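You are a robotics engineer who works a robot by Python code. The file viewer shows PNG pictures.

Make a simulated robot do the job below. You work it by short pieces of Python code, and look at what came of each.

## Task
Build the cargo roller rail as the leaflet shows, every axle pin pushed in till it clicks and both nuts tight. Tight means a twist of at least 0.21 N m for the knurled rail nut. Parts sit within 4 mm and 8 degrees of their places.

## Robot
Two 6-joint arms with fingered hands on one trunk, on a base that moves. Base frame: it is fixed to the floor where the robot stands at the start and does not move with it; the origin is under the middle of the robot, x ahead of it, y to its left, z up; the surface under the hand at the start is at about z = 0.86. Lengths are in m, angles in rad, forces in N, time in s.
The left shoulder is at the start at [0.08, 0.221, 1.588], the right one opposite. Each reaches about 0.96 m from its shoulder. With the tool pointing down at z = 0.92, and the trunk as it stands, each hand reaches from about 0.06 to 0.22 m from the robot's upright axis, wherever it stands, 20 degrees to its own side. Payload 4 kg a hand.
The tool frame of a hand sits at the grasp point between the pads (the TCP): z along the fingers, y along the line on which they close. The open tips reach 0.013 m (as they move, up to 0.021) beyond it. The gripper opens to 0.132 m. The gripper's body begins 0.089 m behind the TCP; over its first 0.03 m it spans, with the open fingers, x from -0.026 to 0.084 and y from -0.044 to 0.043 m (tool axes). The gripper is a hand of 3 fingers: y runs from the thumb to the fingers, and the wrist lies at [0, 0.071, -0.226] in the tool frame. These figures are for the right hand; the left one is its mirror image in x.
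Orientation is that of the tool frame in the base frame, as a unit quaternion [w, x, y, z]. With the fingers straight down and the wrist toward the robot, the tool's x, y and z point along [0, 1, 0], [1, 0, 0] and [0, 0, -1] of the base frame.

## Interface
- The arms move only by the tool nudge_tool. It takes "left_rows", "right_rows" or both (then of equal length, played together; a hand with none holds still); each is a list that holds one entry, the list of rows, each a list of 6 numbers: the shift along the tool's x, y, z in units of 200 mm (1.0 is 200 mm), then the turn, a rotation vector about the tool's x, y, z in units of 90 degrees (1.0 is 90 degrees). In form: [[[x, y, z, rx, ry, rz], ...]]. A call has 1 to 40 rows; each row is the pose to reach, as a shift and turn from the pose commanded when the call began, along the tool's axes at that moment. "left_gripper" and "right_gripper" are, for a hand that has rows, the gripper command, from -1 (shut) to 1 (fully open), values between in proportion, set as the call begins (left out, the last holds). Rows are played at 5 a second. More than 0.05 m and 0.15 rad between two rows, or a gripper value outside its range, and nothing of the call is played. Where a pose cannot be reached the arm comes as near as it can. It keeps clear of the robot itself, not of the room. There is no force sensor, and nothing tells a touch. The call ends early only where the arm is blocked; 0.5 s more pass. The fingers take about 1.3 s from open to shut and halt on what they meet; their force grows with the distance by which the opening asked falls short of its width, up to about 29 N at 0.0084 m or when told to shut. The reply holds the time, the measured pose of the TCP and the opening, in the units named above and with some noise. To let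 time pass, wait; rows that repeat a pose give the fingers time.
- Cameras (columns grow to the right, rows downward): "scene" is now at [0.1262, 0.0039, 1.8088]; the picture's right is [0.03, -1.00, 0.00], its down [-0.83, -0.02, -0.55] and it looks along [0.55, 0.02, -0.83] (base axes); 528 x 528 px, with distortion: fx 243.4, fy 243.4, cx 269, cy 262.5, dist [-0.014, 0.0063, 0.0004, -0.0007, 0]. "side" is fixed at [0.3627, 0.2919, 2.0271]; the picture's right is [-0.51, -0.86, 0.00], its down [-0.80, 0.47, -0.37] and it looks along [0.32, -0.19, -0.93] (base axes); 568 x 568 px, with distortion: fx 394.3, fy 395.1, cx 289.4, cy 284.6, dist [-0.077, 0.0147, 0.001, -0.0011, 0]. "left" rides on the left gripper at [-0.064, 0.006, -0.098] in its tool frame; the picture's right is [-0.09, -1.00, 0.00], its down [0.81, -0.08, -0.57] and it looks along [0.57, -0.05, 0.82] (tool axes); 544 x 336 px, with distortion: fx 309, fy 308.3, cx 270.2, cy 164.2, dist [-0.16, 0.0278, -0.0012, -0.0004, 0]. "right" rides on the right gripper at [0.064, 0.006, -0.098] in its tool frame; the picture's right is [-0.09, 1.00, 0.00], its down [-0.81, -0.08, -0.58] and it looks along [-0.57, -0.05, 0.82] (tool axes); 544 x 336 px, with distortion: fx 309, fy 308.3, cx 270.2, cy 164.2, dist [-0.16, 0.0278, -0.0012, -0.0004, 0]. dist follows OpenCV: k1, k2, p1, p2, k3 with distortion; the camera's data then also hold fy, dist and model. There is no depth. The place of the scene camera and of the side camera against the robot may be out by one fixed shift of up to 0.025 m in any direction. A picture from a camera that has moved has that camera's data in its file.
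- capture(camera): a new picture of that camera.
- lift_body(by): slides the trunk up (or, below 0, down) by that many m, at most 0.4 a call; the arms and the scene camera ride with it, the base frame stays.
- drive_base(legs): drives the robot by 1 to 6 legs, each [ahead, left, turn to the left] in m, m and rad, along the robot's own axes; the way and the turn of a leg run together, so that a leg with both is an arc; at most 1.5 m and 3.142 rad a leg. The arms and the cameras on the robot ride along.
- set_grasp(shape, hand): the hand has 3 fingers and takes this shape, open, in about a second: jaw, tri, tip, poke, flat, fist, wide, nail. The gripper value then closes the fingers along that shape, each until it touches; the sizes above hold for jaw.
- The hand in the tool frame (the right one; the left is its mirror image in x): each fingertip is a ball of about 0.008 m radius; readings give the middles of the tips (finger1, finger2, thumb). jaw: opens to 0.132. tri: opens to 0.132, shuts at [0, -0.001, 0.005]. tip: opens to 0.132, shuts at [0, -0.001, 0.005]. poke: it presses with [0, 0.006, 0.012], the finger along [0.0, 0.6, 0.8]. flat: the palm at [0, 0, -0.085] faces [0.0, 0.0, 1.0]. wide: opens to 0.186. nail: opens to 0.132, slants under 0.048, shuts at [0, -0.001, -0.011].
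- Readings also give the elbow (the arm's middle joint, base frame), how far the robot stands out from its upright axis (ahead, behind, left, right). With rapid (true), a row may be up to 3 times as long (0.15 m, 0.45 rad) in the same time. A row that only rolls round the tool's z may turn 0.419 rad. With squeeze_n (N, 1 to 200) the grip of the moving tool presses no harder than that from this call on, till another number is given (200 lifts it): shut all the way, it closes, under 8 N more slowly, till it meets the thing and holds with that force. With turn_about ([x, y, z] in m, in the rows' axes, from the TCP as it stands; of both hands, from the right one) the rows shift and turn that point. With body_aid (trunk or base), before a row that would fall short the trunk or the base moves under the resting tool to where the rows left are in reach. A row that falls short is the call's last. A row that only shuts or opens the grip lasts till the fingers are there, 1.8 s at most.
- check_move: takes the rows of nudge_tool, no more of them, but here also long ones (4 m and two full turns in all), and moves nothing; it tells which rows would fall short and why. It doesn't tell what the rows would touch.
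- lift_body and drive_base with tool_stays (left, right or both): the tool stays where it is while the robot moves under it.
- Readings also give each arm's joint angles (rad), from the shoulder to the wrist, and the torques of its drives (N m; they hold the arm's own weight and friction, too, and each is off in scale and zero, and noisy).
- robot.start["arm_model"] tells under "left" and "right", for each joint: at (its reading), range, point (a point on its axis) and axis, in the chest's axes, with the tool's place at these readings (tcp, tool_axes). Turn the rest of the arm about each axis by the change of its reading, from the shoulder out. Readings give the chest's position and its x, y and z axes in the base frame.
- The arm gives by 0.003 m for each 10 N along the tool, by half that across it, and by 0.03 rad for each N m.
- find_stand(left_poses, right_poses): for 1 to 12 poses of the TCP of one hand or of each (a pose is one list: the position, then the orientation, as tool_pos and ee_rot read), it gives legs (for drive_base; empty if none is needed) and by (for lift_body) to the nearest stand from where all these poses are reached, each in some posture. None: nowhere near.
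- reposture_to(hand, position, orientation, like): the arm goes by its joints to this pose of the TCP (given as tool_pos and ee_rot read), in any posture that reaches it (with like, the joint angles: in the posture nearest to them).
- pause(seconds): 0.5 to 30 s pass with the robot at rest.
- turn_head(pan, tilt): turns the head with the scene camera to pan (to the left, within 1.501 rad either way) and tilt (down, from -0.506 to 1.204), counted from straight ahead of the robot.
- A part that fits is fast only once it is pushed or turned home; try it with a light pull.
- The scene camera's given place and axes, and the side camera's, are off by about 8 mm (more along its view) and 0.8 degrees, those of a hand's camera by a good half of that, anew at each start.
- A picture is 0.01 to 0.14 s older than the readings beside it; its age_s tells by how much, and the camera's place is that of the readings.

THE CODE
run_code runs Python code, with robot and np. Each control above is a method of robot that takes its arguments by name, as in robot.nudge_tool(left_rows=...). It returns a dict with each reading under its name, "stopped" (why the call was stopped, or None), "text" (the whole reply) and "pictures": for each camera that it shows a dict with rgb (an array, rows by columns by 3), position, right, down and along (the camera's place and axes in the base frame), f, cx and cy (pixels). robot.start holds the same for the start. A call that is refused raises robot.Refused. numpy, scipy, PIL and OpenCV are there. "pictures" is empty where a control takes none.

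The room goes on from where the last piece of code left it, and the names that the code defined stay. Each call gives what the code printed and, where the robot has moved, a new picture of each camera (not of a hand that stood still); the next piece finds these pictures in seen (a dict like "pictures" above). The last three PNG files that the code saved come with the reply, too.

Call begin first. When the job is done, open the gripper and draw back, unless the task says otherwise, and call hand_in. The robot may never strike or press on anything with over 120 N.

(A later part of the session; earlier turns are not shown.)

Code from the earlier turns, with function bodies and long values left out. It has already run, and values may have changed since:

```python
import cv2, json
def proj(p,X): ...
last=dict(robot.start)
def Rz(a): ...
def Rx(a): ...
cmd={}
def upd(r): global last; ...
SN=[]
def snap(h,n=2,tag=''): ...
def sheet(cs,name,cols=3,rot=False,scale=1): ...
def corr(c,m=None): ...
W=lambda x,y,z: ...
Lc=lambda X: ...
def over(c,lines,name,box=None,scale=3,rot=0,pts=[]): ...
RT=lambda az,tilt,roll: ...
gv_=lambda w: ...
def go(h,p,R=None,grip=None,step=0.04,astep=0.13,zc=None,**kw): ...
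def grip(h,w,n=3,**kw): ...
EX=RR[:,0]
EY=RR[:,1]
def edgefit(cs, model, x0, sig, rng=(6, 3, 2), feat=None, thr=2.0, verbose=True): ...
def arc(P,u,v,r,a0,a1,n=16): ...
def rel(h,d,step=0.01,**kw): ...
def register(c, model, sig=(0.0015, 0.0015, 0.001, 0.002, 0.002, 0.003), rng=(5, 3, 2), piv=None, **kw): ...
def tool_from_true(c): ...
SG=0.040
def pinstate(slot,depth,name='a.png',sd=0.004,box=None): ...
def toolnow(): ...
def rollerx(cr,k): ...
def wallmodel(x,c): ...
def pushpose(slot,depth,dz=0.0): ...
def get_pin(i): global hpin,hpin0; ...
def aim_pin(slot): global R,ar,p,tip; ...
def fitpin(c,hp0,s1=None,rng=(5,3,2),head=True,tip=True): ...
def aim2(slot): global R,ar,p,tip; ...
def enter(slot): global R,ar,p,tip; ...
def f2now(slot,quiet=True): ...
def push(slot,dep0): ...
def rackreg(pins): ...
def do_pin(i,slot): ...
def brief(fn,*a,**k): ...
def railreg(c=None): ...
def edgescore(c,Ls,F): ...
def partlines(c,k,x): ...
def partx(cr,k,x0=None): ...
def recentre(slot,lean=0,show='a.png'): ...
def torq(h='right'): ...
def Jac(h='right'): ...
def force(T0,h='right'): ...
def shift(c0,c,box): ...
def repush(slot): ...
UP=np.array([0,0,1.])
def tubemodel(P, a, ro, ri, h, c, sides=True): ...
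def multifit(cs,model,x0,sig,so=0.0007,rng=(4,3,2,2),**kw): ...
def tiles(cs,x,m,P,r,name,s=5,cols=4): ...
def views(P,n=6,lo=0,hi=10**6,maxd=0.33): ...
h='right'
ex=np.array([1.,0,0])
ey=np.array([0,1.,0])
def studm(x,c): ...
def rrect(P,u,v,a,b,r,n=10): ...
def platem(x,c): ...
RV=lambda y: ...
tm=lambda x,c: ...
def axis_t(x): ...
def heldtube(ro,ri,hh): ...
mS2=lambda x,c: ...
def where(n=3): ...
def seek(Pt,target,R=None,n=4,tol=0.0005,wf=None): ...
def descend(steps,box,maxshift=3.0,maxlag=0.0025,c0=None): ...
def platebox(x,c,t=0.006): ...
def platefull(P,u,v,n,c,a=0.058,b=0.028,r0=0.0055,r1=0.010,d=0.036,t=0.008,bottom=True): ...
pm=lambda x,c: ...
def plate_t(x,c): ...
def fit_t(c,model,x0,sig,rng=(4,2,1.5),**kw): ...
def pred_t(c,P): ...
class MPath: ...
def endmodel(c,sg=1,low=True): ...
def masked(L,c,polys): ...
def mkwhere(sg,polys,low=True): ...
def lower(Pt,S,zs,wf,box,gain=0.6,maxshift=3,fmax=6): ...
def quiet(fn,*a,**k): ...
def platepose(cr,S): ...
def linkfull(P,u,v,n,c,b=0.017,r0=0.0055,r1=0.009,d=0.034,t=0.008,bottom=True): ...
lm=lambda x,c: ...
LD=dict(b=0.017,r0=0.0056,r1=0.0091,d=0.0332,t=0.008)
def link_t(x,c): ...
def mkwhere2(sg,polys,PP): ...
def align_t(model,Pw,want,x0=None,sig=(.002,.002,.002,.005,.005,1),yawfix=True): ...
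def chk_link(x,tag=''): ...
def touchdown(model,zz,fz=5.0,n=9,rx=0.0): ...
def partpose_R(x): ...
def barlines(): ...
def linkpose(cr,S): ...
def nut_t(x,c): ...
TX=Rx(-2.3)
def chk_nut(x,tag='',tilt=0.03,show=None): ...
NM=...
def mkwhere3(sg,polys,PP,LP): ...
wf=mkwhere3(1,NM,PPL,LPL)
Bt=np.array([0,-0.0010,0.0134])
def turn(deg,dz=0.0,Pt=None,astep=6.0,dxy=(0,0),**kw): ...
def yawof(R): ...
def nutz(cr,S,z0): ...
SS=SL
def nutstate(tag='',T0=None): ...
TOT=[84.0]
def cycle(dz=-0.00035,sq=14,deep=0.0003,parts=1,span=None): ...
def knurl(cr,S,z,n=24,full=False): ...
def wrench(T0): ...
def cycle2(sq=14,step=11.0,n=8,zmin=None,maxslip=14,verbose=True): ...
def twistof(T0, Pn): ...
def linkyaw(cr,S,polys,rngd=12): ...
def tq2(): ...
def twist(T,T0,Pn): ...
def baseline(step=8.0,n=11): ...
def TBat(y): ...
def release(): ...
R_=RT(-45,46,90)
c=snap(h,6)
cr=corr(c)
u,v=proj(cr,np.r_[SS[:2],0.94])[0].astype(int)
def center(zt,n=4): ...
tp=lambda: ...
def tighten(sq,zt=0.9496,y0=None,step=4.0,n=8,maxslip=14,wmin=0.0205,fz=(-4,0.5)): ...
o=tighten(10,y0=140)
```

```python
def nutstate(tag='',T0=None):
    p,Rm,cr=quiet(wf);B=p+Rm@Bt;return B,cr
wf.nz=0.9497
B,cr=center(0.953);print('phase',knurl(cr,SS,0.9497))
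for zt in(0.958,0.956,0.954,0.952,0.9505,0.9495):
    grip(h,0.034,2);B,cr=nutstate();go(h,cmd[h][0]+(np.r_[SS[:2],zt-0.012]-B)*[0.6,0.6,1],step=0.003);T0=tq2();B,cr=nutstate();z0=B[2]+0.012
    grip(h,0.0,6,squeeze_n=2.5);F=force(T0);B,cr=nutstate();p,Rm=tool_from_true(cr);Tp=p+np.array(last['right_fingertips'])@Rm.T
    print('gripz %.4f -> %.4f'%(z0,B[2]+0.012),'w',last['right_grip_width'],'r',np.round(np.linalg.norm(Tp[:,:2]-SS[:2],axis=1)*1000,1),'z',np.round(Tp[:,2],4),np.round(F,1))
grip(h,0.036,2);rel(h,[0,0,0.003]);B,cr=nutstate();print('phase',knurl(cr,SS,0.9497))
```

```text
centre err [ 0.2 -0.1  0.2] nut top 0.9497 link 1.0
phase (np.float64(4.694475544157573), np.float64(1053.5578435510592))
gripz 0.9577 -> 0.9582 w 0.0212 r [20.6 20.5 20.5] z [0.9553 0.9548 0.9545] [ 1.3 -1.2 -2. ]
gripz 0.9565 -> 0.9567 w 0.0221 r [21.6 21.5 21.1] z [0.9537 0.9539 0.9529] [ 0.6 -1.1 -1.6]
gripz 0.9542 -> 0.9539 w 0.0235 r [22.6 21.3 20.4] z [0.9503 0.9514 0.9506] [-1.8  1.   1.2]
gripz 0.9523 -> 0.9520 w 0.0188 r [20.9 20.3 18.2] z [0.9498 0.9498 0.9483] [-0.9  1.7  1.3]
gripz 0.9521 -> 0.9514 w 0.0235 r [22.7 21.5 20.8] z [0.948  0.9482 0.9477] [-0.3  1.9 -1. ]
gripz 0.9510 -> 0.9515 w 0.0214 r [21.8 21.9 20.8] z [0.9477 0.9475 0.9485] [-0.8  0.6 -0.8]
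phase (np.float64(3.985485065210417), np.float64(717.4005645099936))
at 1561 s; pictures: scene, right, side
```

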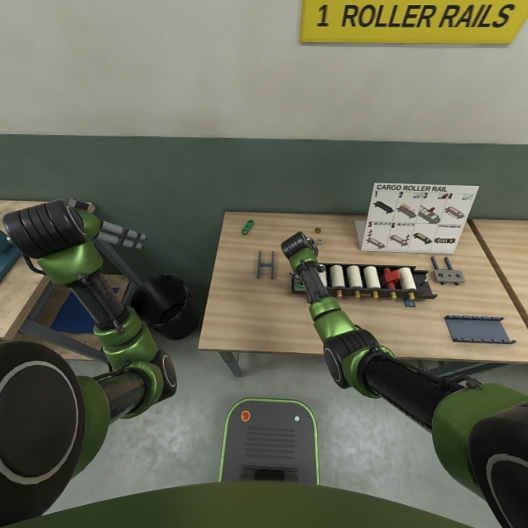

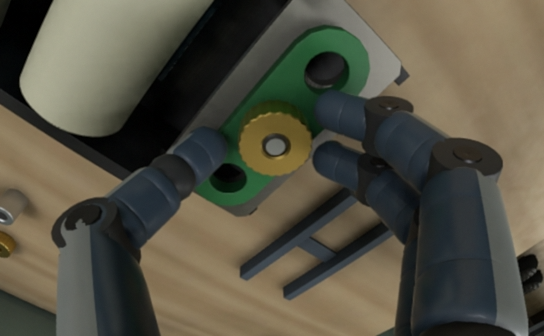

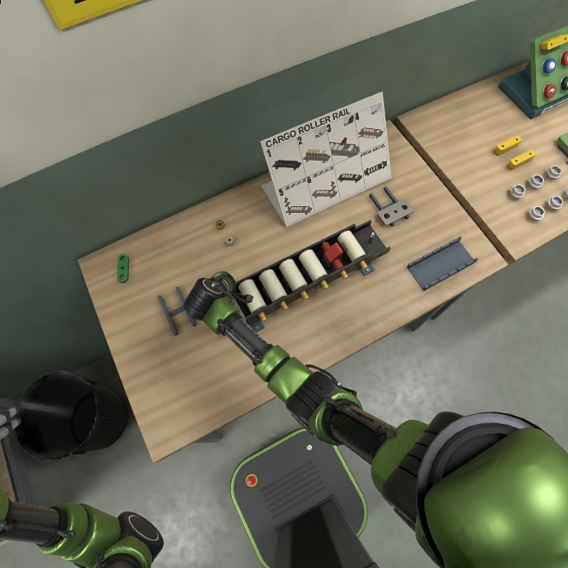

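```python
def short(sq,zt=0.9492,step=4.0,n=3,y0=166):
    turn(y0+3-yawof(cmd[h][1]),dz=0.001,astep=8);turn(-3)
    B,cr=quiet(center,0.9525);ph0,a0=knurl(cr,SS,wf.nz)
    go(h,cmd[h][0]+[0,0,zt-B[2]-0.012],grip=gv_(0.034),step=0.002)
    grip(h,0.0,4,squeeze_n=min(sq,7));
    if sq>7: grip(h,0.0,2,squeeze_n=sq)
    B,cr=nutstate();F=force(TBat(yawof(cmd[h][1])));out=[cr]
    def tips(cr):
        p,Rm=tool_from_true(cr);Tp=p+np.array(last['right_fingertips'])@Rm.T;return np.round(np.linalg.norm(Tp[:,:2]-SS[:2],axis=1)*1000,1),np.round((Tp[:,2]-wf.nz)*1000,1)
    print('sq',sq,'phase %.1f'%ph0,'closed',*tips(cr),np.round(F,1))
    for k in range(n):
        turn(-step,dxy=-0.0002*np.clip(F[:2],-4,4));T=tq2();B,cr=nutstate();out.append(cr);T0=TBat(yawof(cmd[h][1]));F=force(T0);r_,z_=tips(cr)
        print('   twist %.2f gripz %.4f'%(twist(T,T0,SS),B[2]+0.012),'knurl %.1f'%knurl(cr,SS,wf.nz)[0],r_,z_,np.round(F,1))
        if z_.max()>1.5 or r_.min()<16.5: break
    release();turn(y0-yawof(cmd[h][1]),astep=8);upd(robot.pause(seconds=0.5));B,cr=nutstate();ph1=knurl(cr,SS,wf.nz)[0];d=(ph1-ph0-2)%15-13
    print('   nut turned %.1f'%d,'link',linkyaw(cr,SS,NM));return d,out
grip(h,0.040,2)
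for sq in(7,7,10):
    d,o=short(sq)
```

```text
sq 7 phase 9.3 closed [20.6 20.6 22.6] [-1.3 -1.7 -3.4] [-0.9 -0.2 -2.6]
   twist -0.14 gripz 0.9509 knurl 8.9 [21.4 21.3 21.7] [-1.6 -1.8 -2.2] [-0.7  0.3 -4.9]
   twist -0.22 gripz 0.9512 knurl 6.7 [22.8 22.2 21.3] [-1.6 -1.9 -1.6] [-0.4  0.4 -4.9]
   twist -0.20 gripz 0.9510 knurl 4.8 [22.7 21.8 21.5] [-1.8 -2.2 -1.7] [ 0.5  0.3 -4. ]
   nut turned -2.9 link 8.0
sq 7 phase 5.6 closed [20.7 21.5 21.6] [-0.8 -1.6 -3.7] [-2.6  0.3 -2.5]
   twist -0.17 gripz 0.9501 knurl 6.1 [21.  21.3 22. ] [-2.5 -2.1 -3.7] [-1.1  0.7 -4.1]
   twist -0.23 gripz 0.9501 knurl 5.3 [20.7 21.5 21.7] [-2.6 -2.5 -2.3] [-0.3  0.5 -4.1]
   twist -0.22 gripz 0.9510 knurl 1.4 [21.5 22.5 20.7] [-2.1 -2.3 -0.8] [ 0.9  0.6 -4.1]
   nut turned 0.1 link 9.0
sq 10 phase 13.5 closed [20.7 21.1 21.7] [-2.3 -2.8 -2.2] [-0.9 -0.7 -2.1]
   twist -0.15 gripz 0.9506 knurl 12.0 [21.4 20.7 20.5] [-2.  -2.4 -0.9] [-1.5 -1.5 -2. ]
   twist -0.15 gripz 0.9506 knurl 10.0 [21.4 21.9 20.5] [-2.  -2.9 -0.7] [-1.5 -1.2 -2.1]
   twist -0.18 gripz 0.9505 knurl 6.7 [21.2 21.8 20.7] [-2.2 -2.9 -0.9] [-0.6 -0.8 -2.4]
   nut turned -1.0 link 7.0
at 1607 s; pictures: scene, right, side
```

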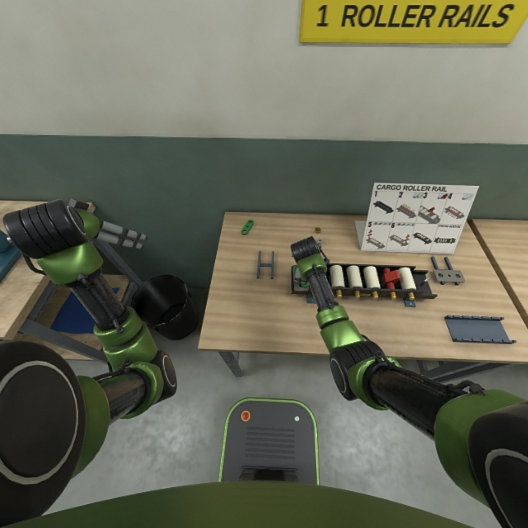

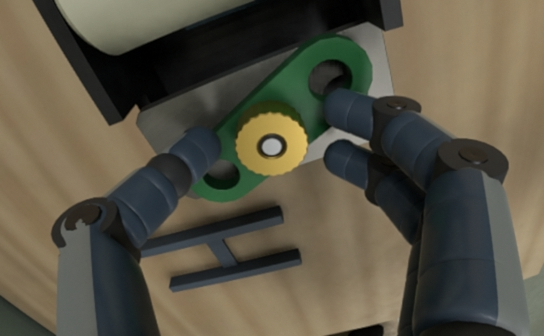

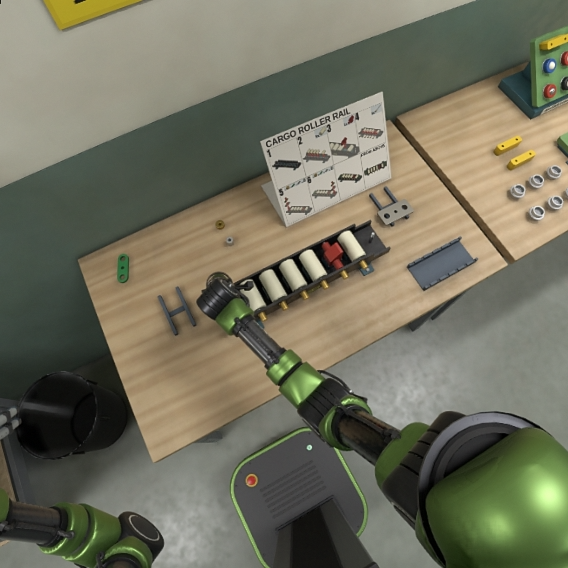

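```python
rel(h,[0,0,0.025],step=0.008,grip=gv_(0.10));grip(h,0.10,3);upd(robot.pause(seconds=0.5))
p,Rm,cr=where();ly=linkyaw(cr,SS,[],35);print(ly);x=platepose(cr,SS);print('nut',nutz(cr,SS,0.9497),knurl(cr,SS,0.9497))
over(cr,linkfull(np.r_[SS[:2],0.9362],Rz(ly)@EX,Rz(ly)@EY,UP,cr,**LD)+platefull(x[:3],Rz(x[3])@EX,Rz(x[3])@EY,UP,cr)[6:],'a.png',(100,0,450,220),4.5)
```

```text
22.0
fit n 114 med px 0.24 inl 0.83
plate [0.0004 0.2457 0.9293] yaw 2.45
nut 0.9501145410482822 (np.float64(12.571772299509956), np.float64(3254.010956605137))
at 1610 s; pictures: scene, right, side, a.png
```

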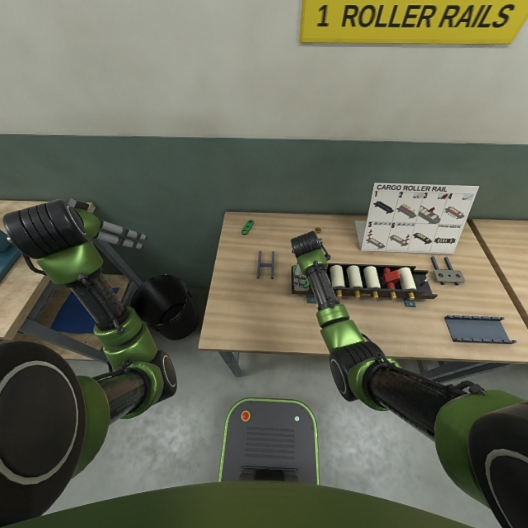

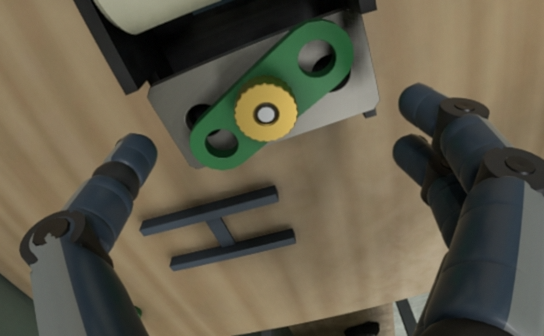

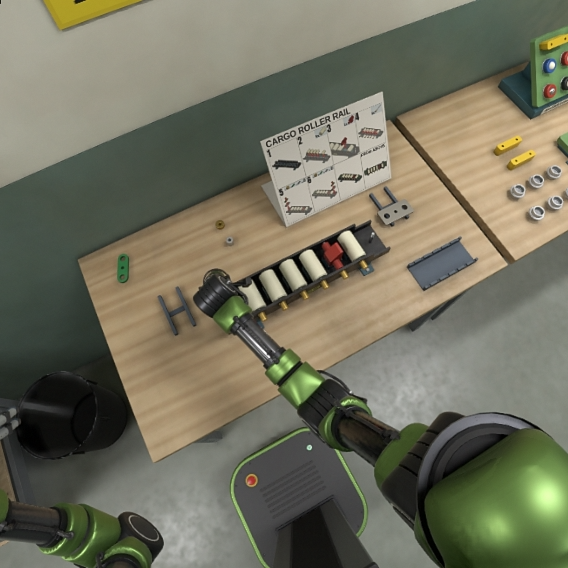

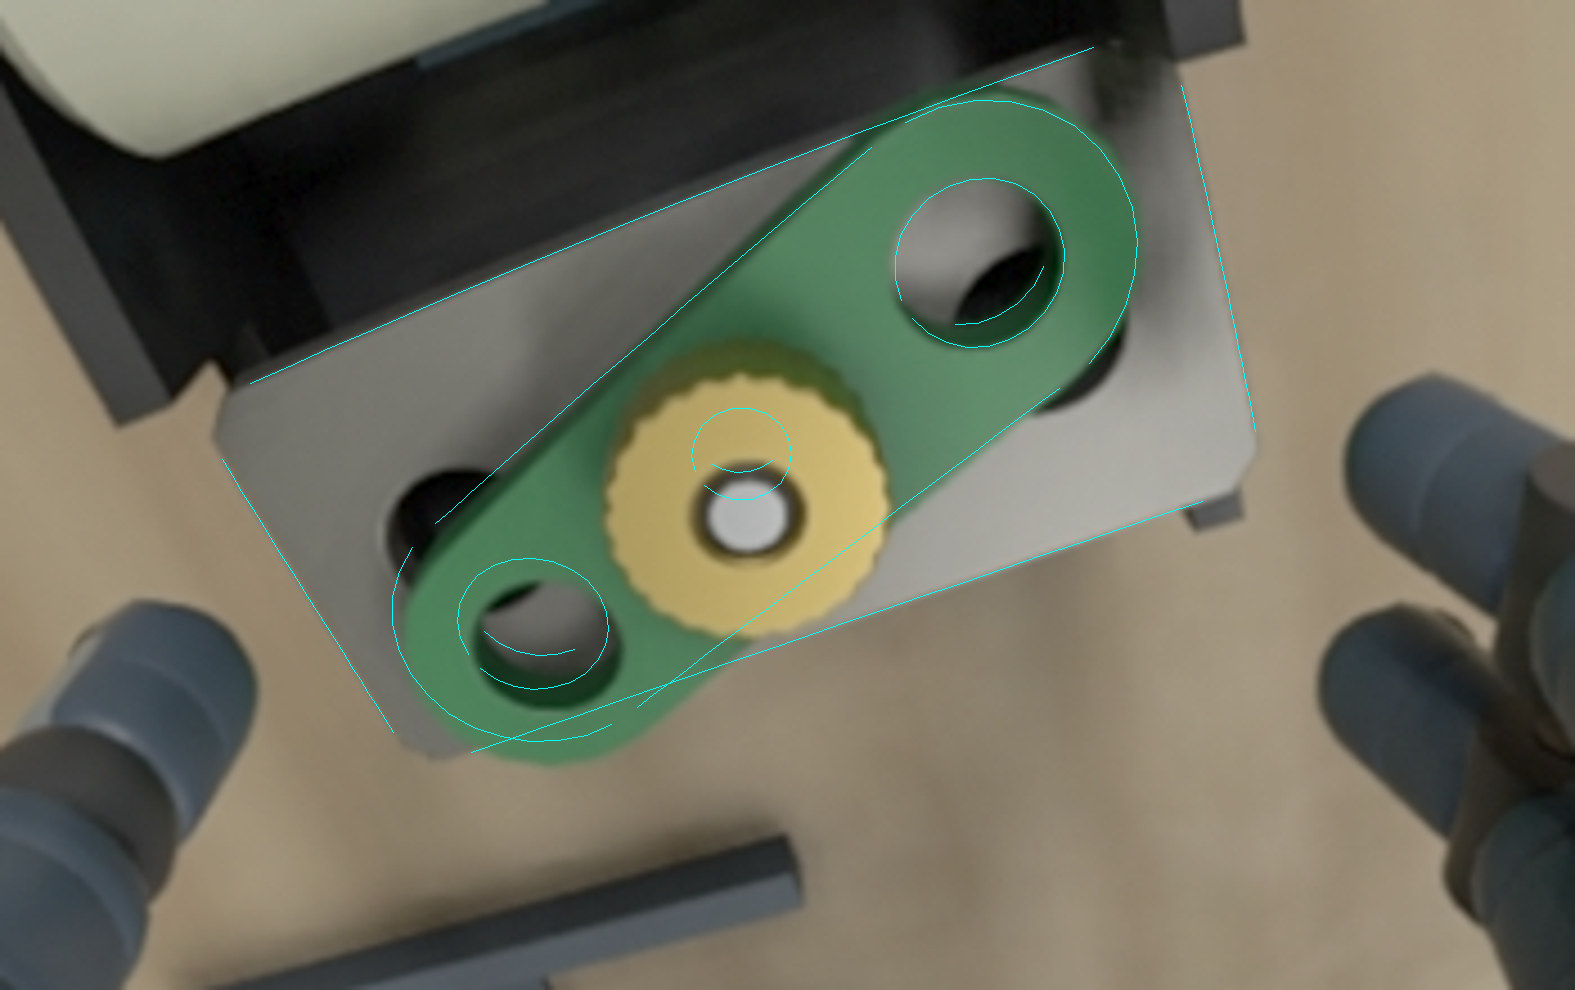

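```python
def reg_walls(c,sg=1):
    return quiet(register,corr(c),lambda cc:masked(endmodel(cc,sg,False),cc,NM),sig=(.0015,.0015,.0007,.001,.001,.002),rng=(4,2,2),verbose=False)
ims=[]
for c in SN[-32:]:
    cr=reg_walls(c);p,Rm=tool_from_true(cr);k=knurl(cr,SS,0.9497)
    print(c['i'],'yaw %.0f w %.3f gripz %.4f'%(yawof(Rm),c['w'],(p+Rm@Bt)[2]+0.012),'knurl %.1f amp %.0f'%k,'link',linkyaw(cr,SS,NM,30))
    if c['w']>0.038 and yawof(Rm)>160: ims.append(dict(rgb=c['rgb'][70:210,170:380]))
sheet(ims[:15],'a.png',cols=5,scale=1.8)
```

```text
650 yaw 136 w 0.024 gripz 0.9510 knurl 3.7 amp 1466 link 1.0
651 yaw 136 w 0.033 gripz 0.9511 knurl 3.9 amp 1764 link 1.5
652 yaw 136 w 0.034 gripz 0.9506 knurl 3.6 amp 1585 link 1.5
653 yaw 136 w 0.021 gripz 0.9510 knurl 3.7 amp 1530 link 1.5
654 yaw 136 w 0.037 gripz 0.9498 knurl 3.8 amp 1643 link 1.5
655 yaw 166 w 0.040 gripz 0.9512 knurl 9.1 amp 2572 link 8.0
656 yaw 166 w 0.040 gripz 0.9516 knurl 9.1 amp 2590 link 8.0
657 yaw 166 w 0.040 gripz 0.9511 knurl 9.1 amp 2644 link 8.0
658 yaw 166 w 0.040 gripz 0.9524 knurl 9.2 amp 2586 link 8.0
659 yaw 166 w 0.023 gripz 0.9502 knurl 9.2 amp 2448 link 8.0
660 yaw 162 w 0.023 gripz 0.9500 knurl 9.0 amp 2303 link 8.0
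661 yaw 159 w 0.023 gripz 0.9499 knurl 7.8 amp 2169 link 8.0
662 yaw 154 w 0.023 gripz 0.9484 knurl 5.8 amp 1571 link 8.0
663 yaw 166 w 0.041 gripz 0.9511 knurl 6.2 amp 2497 link 8.0
664 yaw 166 w 0.039 gripz 0.9515 knurl 6.3 amp 2685 link 8.0
665 yaw 166 w 0.039 gripz 0.9519 knurl 6.2 amp 2484 link 8.0
666 yaw 166 w 0.039 gripz 0.9513 knurl 6.2 amp 2483 link 8.0
667 yaw 166 w 0.023 gripz 0.9501 knurl 6.0 amp 2415 link 8.0
668 yaw 162 w 0.023 gripz 0.9497 knurl 6.0 amp 2173 link 8.0
669 yaw 159 w 0.023 gripz 0.9497 knurl 5.3 amp 2039 link 8.0
670 yaw 154 w 0.023 gripz 0.9503 knurl 2.3 amp 2117 link 7.0
671 yaw 166 w 0.042 gripz 0.9491 knurl 6.1 amp 3324 link 30.0
672 yaw 166 w 0.041 gripz 0.9504 knurl 13.1 amp 2610 link 18.5
673 yaw 166 w 0.041 gripz 0.9505 knurl 13.3 amp 2886 link 18.5
674 yaw 166 w 0.040 gripz 0.9534 knurl 13.4 amp 3219 link 19.0
675 yaw 166 w 0.040 gripz 0.9526 knurl 13.4 amp 2721 link 18.5
676 yaw 166 w 0.024 gripz 0.9497 knurl 13.4 amp 2941 link 18.5
677 yaw 162 w 0.023 gripz 0.9498 knurl 12.9 amp 2532 link 19.0
678 yaw 158 w 0.023 gripz 0.9476 knurl 10.8 amp 1366 link 19.5
679 yaw 154 w 0.023 gripz 0.9508 knurl 7.1 amp 883 link 14.0
680 yaw 166 w 0.040 gripz 0.9502 knurl 12.7 amp 2663 link 20.0
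681 yaw 166 w 0.101 gripz 0.9750 knurl 12.9 amp 3183 link 24.5
at 1610 s; pictures: a.png
```

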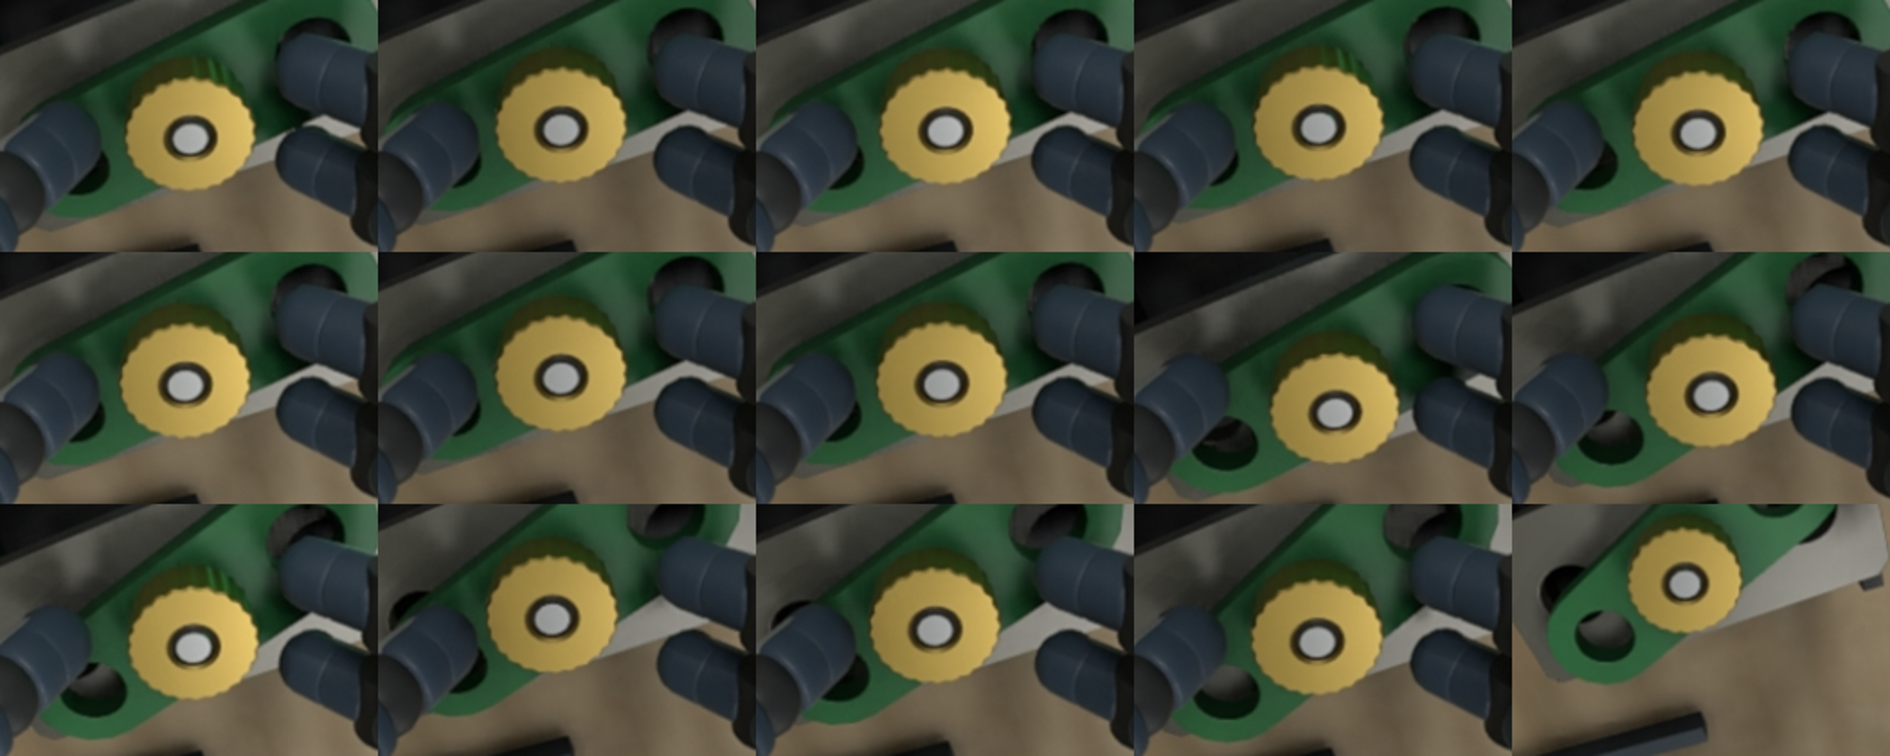

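```python
def wfw(n=3):
    c=snap('right',n);cr=quiet(register,corr(c),lambda cc:masked(endmodel(cc,SG,False),cc,NM),sig=(.0015,.0015,.0007,.001,.001,.002),rng=(4,2,2),verbose=False);p,R=tool_from_true(cr);return p,R,cr
SG=1
la=24.3;R=RV(88.15+la)@Rx(-1.5);G=SS+Rz(la)@EX*0.030
go(h,np.r_[G[:2],0.985],R,grip=gv_(0.044));upd(robot.pause(seconds=0.5))
p,Rm,cr=wfw();print(linkyaw(cr,SS,NM,30),knurl(cr,SS,0.9497))
p,Rm,cr=seek(np.zeros(3),np.r_[G[:2],0.956],R,wf=wfw,n=3);T0=tq2()
for z in(0.950,0.947,0.945,0.944):
    go(h,cmd[h][0]+[0,0,z-p[2]],step=0.003);p,Rm,cr=wfw();F=force(T0);print(np.round(Lc(p),4),np.round(F,1),tp())
    if F[2]<-3: break
over(cr,endmodel(cr,1,False)[:10],'a.png',None,3)
```

```text
25.5 (np.float64(12.80273796246115), np.float64(4175.362784149749))
 seek err mm [ -2.   -1.6 -28.8] deg [ 0.26 -0.28 -0.14]
 seek err mm [ 1.  -0.4 -0.3] deg [-0.23  0.24 -0.19]
 seek err mm [-0.2 -0.2 -0.5] deg [-0.17  0.15  0.36]
[0.0282 0.2566 0.9495] [ 0.7 -0.3 -0.6] [[30.2, 6.0], [30.3, 4.6], [-30.3, 4.8]]
[0.0283 0.2564 0.9476] [ 0.6 -0.2 -0.9] [[30.2, 6.0], [30.3, 4.6], [-30.3, 4.8]]
[0.0274 0.257  0.9447] [ 0.5 -0.  -0.7] [[30.2, 6.0], [30.3, 4.6], [-30.3, 4.8]]
[0.0276 0.2572 0.9441] [ 0.6 -0.3 -0.4] [[30.2, 6.0], [30.3, 4.6], [-30.3, 4.8]]
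at 1619 s; pictures: scene, right, side, a.png
```

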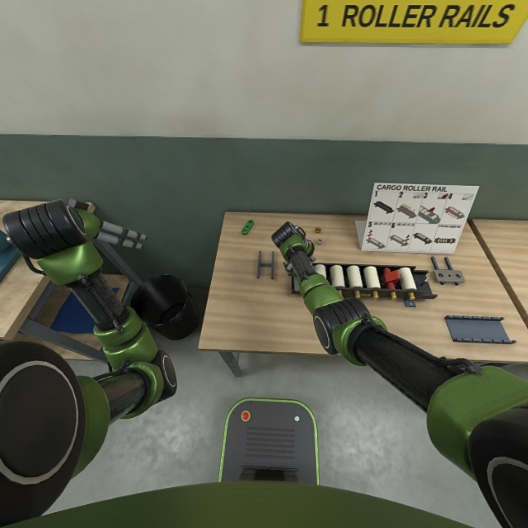

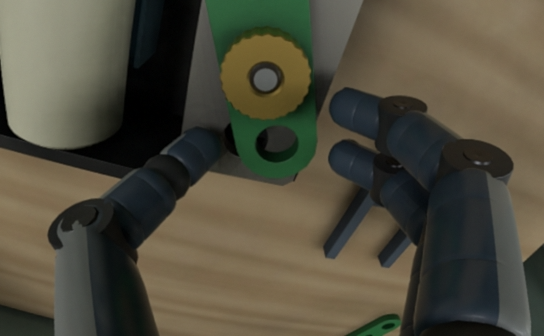

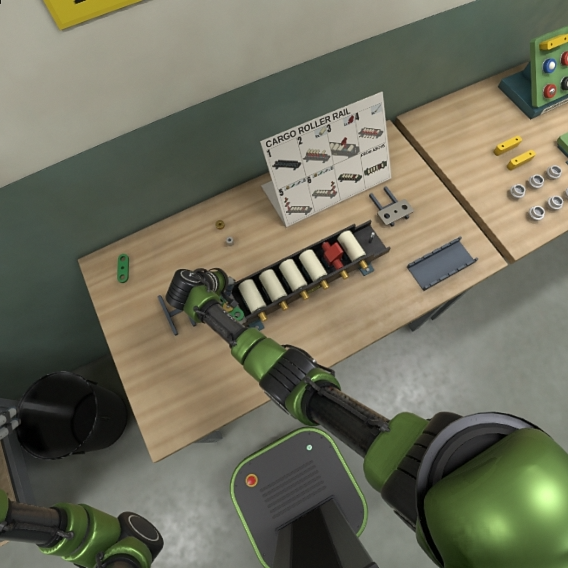

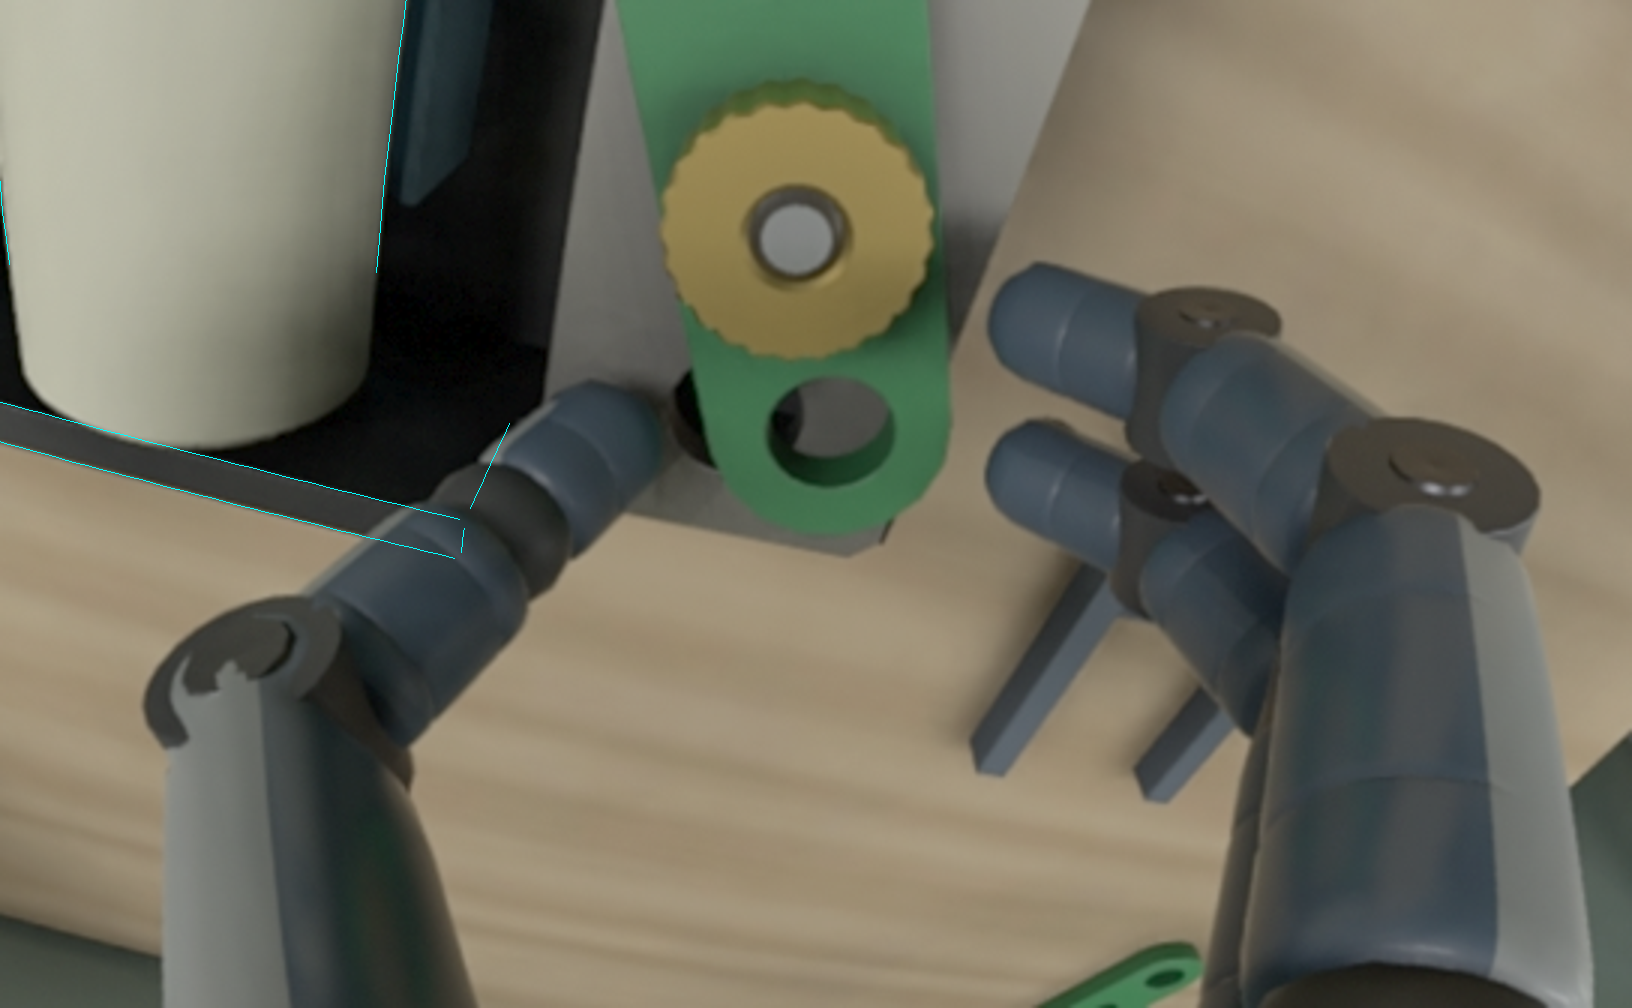

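```python
for i in range(4):
    rel(h,[0,0,-0.001]);p,Rm,cr=wfw();F=force(T0);print(np.round(Lc(p),4),np.round(F,1))
    if F[2]<-2.3: break
rel(h,[0,0,0.0012]);grip(h,0.038,2,squeeze_n=200)
def nutpoly(cr,S):
    pts=np.vstack([proj(cr,arc(np.r_[S[:2],z],ex,ey,0.0162,0,345,24)) for z in(0.9362,0.95)]).astype(np.float32);return MPath(cv2.convexHull(pts)[:,0])
FMJ=[MPath(np.array([(232,120),(240,170),(165,250),(170,336),(45,336),(45,205),(190,118)])),MPath(np.array([(312,85),(400,88),(520,135),(535,336),(400,336),(385,235),(312,180)]))]
def stackfit(cr,S,l0,p0,polys=FMJ,rng=(5,3,2)):
    polys=polys+[nutpoly(cr,S)];Pl=np.r_[S[:2],0.9365]
    base=masked(linkfull(Pl,Rz(l0)@EX,Rz(l0)@EY,UP,cr,bottom=False,**LD)[1:],cr,polys)
    x=edgefit([cr],lambda x,c:[Pl+(L-Pl)@Rz(x[3]).T+x[:3] for L in base],[0,0,0,0],[.001,.001,.001,4],rng=rng,verbose=False);l=l0+x[3]
    lp=MPath(cv2.convexHull(proj(cr,np.vstack([arc(Pl-UP*dz+s*0.033*Rz(l)@EX,ex,ey,0.018,0,345,24) for s in(1,-1) for dz in(0,0.008)])).astype(np.float32))[:,0])
    Pp=np.r_[S[:2],0.9286];base=masked(platefull(Pp,Rz(p0)@EX,Rz(p0)@EY,UP,cr,bottom=False)[3:],cr,polys+[lp])
    y=edgefit([cr],lambda x,c:[Pp+(L-Pp)@Rz(x[3]).T+x[:3] for L in base],[0,0,0,0],[.001,.001,.001,2],rng=(4,2,2),verbose=False)
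    return l,p0+y[3]
p,Rm,cr=wfw();lk,pl=stackfit(cr,SS,la,2.4);print(lk,pl);T0=tq2();out=[cr]
Pt=Rm.T@(np.r_[SS[:2],p[2]]-p)
for k in range(4):
    turn(-3,Pt=Pt);T=tq2();p,Rm,cr=wfw();lk,pl=stackfit(cr,SS,lk-1,pl);out.append(cr)
    print('yaw %.1f link %.1f plate %.1f nut %.1f'%(yawof(Rm)-88.15,lk,pl,knurl(cr,SS,0.9497)[0]),'F',np.round(force(T0) @ Rm,1),'z %.4f'%p[2],tp())
sheet(out,'a.png',cols=3,scale=1.15)
```

```text
[0.0279 0.2609 0.9437] [ 0.5  0.5 -1.5]
[0.0282 0.2612 0.9436] [ 0.5  0.5 -3.7]
25.45210248669787 2.7347091149536307
yaw 21.3 link 25.4 plate 2.7 nut 12.8 F [ 0.4  1.1 -1.5] z 0.9433 [[26.4, 5.5], [26.8, 5.7], [-28.0, 3.5]]
yaw 18.3 link 25.4 plate 2.7 nut 12.8 F [ 1.  -0.6 -3.6] z 0.9431 [[26.4, 5.5], [28.0, 5.1], [-28.7, 3.7]]
yaw 15.1 link 24.9 plate 2.4 nut 12.9 F [ 3.  -1.4 -1.7] z 0.9441 [[28.2, 5.7], [27.3, 4.6], [-28.1, 3.6]]
yaw 12.2 link 24.6 plate 2.2 nut 12.8 F [ 0.3 -1.8 -1.6] z 0.9438 [[27.9, 5.3], [27.3, 5.0], [-28.1, 3.6]]
at 1627 s; pictures: scene, right, side, a.png
```

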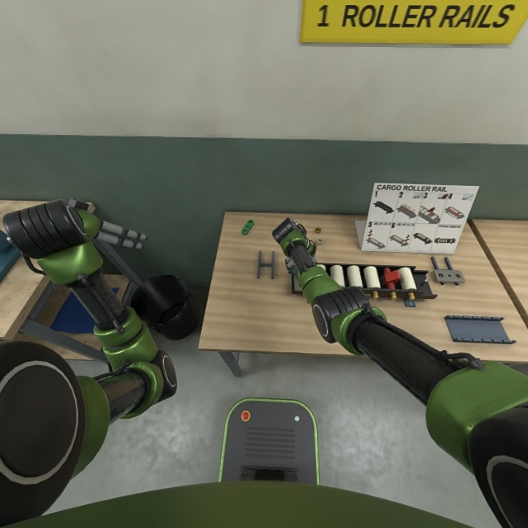

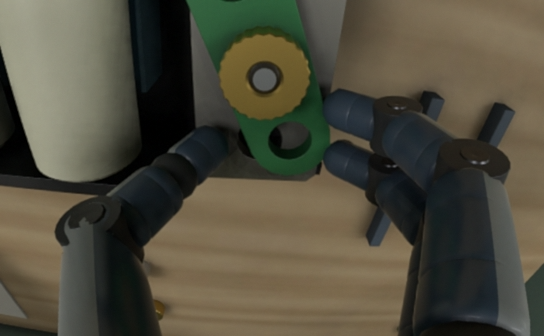

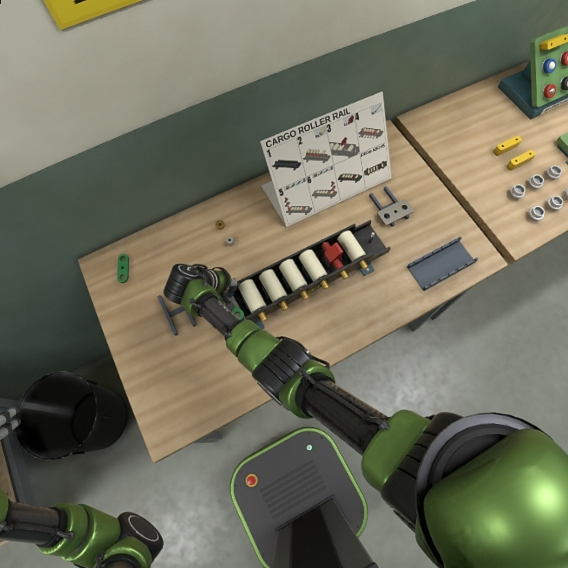

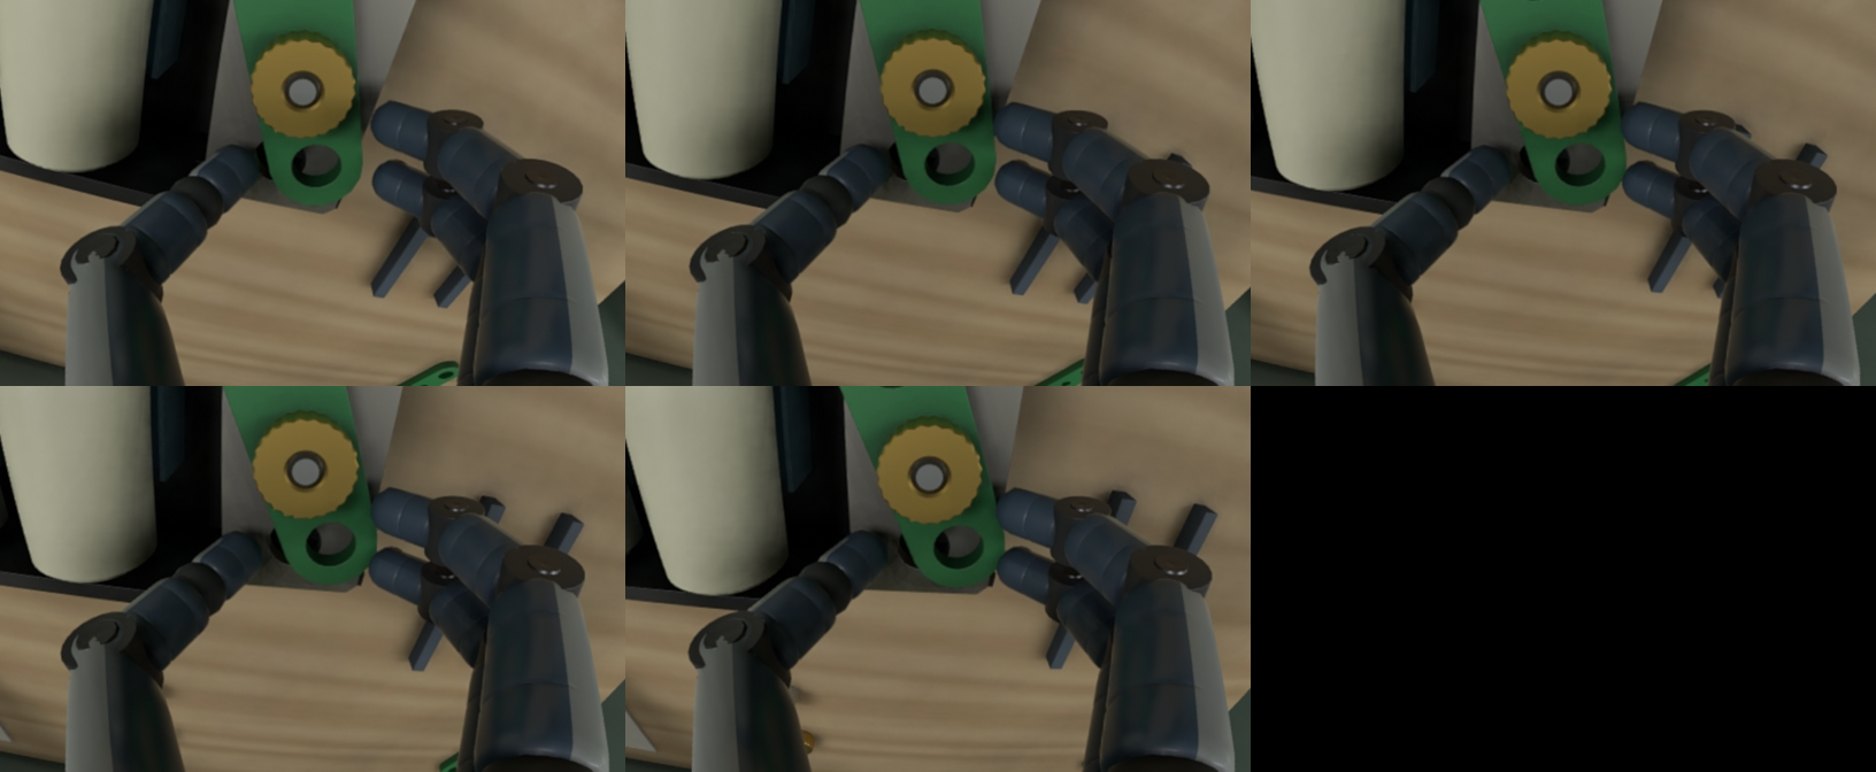

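```python
out=[]
for k in range(14):
    rem=lk;st=min(2.5,max(rem*0.7,0.8))
    Pt=Rm.T@(np.r_[SS[:2],p[2]]-p);y_=yawof(cmd[h][1])
    if y_>90: turn(-st,Pt=Pt)
    else: rel(h,-EY*np.radians(st)*0.035)
    T=tq2();p,Rm,cr=wfw();lk,pl=stackfit(cr,SS,lk-1.5,pl);out.append(cr);F=force(T0)@Rm
    print('yaw %.1f link %.1f plate %.1f nut %.1f'%(yawof(Rm)-88.15,lk,pl,knurl(cr,SS,0.9497)[0]),'F',np.round(F,1),np.round(Lc(p),4),tp())
    if lk<1.0 or abs(F[1])>14 or abs(F[2])>10: break
sheet(out[::2][-6:],'a.png',cols=3,scale=1.15)
```

```text
yaw 9.8 link 24.6 plate 2.3 nut 12.9 F [-1.2 -4.6 -1.5] [0.0294 0.2511 0.9437] [[27.9, 4.8], [27.3, 5.0], [-28.1, 3.6]]
yaw 7.5 link 24.5 plate 2.2 nut 12.8 F [-1.9 -6.6 -0.9] [0.0301 0.2503 0.9436] [[28.2, 4.7], [27.3, 5.0], [-28.1, 3.6]]
yaw 5.2 link 24.6 plate 2.3 nut 13.0 F [-1.7 -8.9 -1.4] [0.0295 0.2502 0.9438] [[27.0, 5.2], [27.3, 5.0], [-28.1, 3.6]]
yaw 2.4 link 24.2 plate 2.1 nut 13.2 F [-0.1 -8.5  0.6] [0.0311 0.2489 0.9449] [[27.5, 5.9], [25.6, 4.5], [-28.3, 5.3]]
yaw -0.3 link 19.0 plate -1.2 nut 12.7 F [ 3.4 -3.1  2. ] [0.0312 0.2456 0.9455] [[29.0, 4.3], [28.1, 4.3], [-28.3, 5.3]]
yaw -0.3 link 17.5 plate -1.7 nut 12.5 F [ 3.3 -3.8  3.2] [0.0316 0.2438 0.9458] [[29.0, 4.3], [28.1, 4.3], [-28.3, 5.3]]
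yaw -0.5 link 16.8 plate -1.8 nut 12.6 F [ 2.8 -3.7  4.3] [0.0314 0.2428 0.9454] [[29.0, 4.3], [28.1, 4.3], [-28.3, 5.3]]
yaw -0.2 link 16.5 plate -1.7 nut 12.3 F [ 2.8 -4.5  5.3] [0.0313 0.2421 0.9458] [[29.0, 4.3], [28.1, 4.3], [-28.3, 5.3]]
yaw -0.3 link 15.4 plate -2.1 nut 11.7 F [ 1.3 -4.7  6.9] [0.0318 0.2403 0.9465] [[29.0, 4.3], [29.1, 4.3], [-28.3, 5.3]]
yaw -0.3 link 14.3 plate -2.2 nut 11.1 F [ 1.2 -4.7  7.1] [0.0313 0.2388 0.946 ] [[29.0, 4.3], [29.4, 4.6], [-28.3, 5.3]]
yaw -0.4 link 13.2 plate -2.3 nut 11.0 F [ 1.6 -5.4  8. ] [0.0314 0.2373 0.9461] [[30.5, 4.6], [30.2, 5.5], [-28.3, 5.3]]
yaw -0.4 link 12.0 plate -2.5 nut 10.1 F [ 2.3 -5.8  7.5] [0.0323 0.2362 0.9462] [[30.5, 4.6], [30.2, 5.5], [-28.3, 5.3]]
yaw -1.0 link 10.5 plate -3.0 nut 1.2 F [ 2.2 -6.2  7.3] [0.0343 0.2347 0.9461] [[30.7, 4.0], [30.2, 5.5], [-28.3, 5.3]]
yaw -0.3 link 9.3 plate -2.6 nut 7.8 F [ 2.7 -6.3  8.4] [0.0328 0.2341 0.9476] [[30.7, 4.0], [30.2, 5.5], [-28.3, 5.3]]
at 1643 s; pictures: scene, right, side, a.png
```

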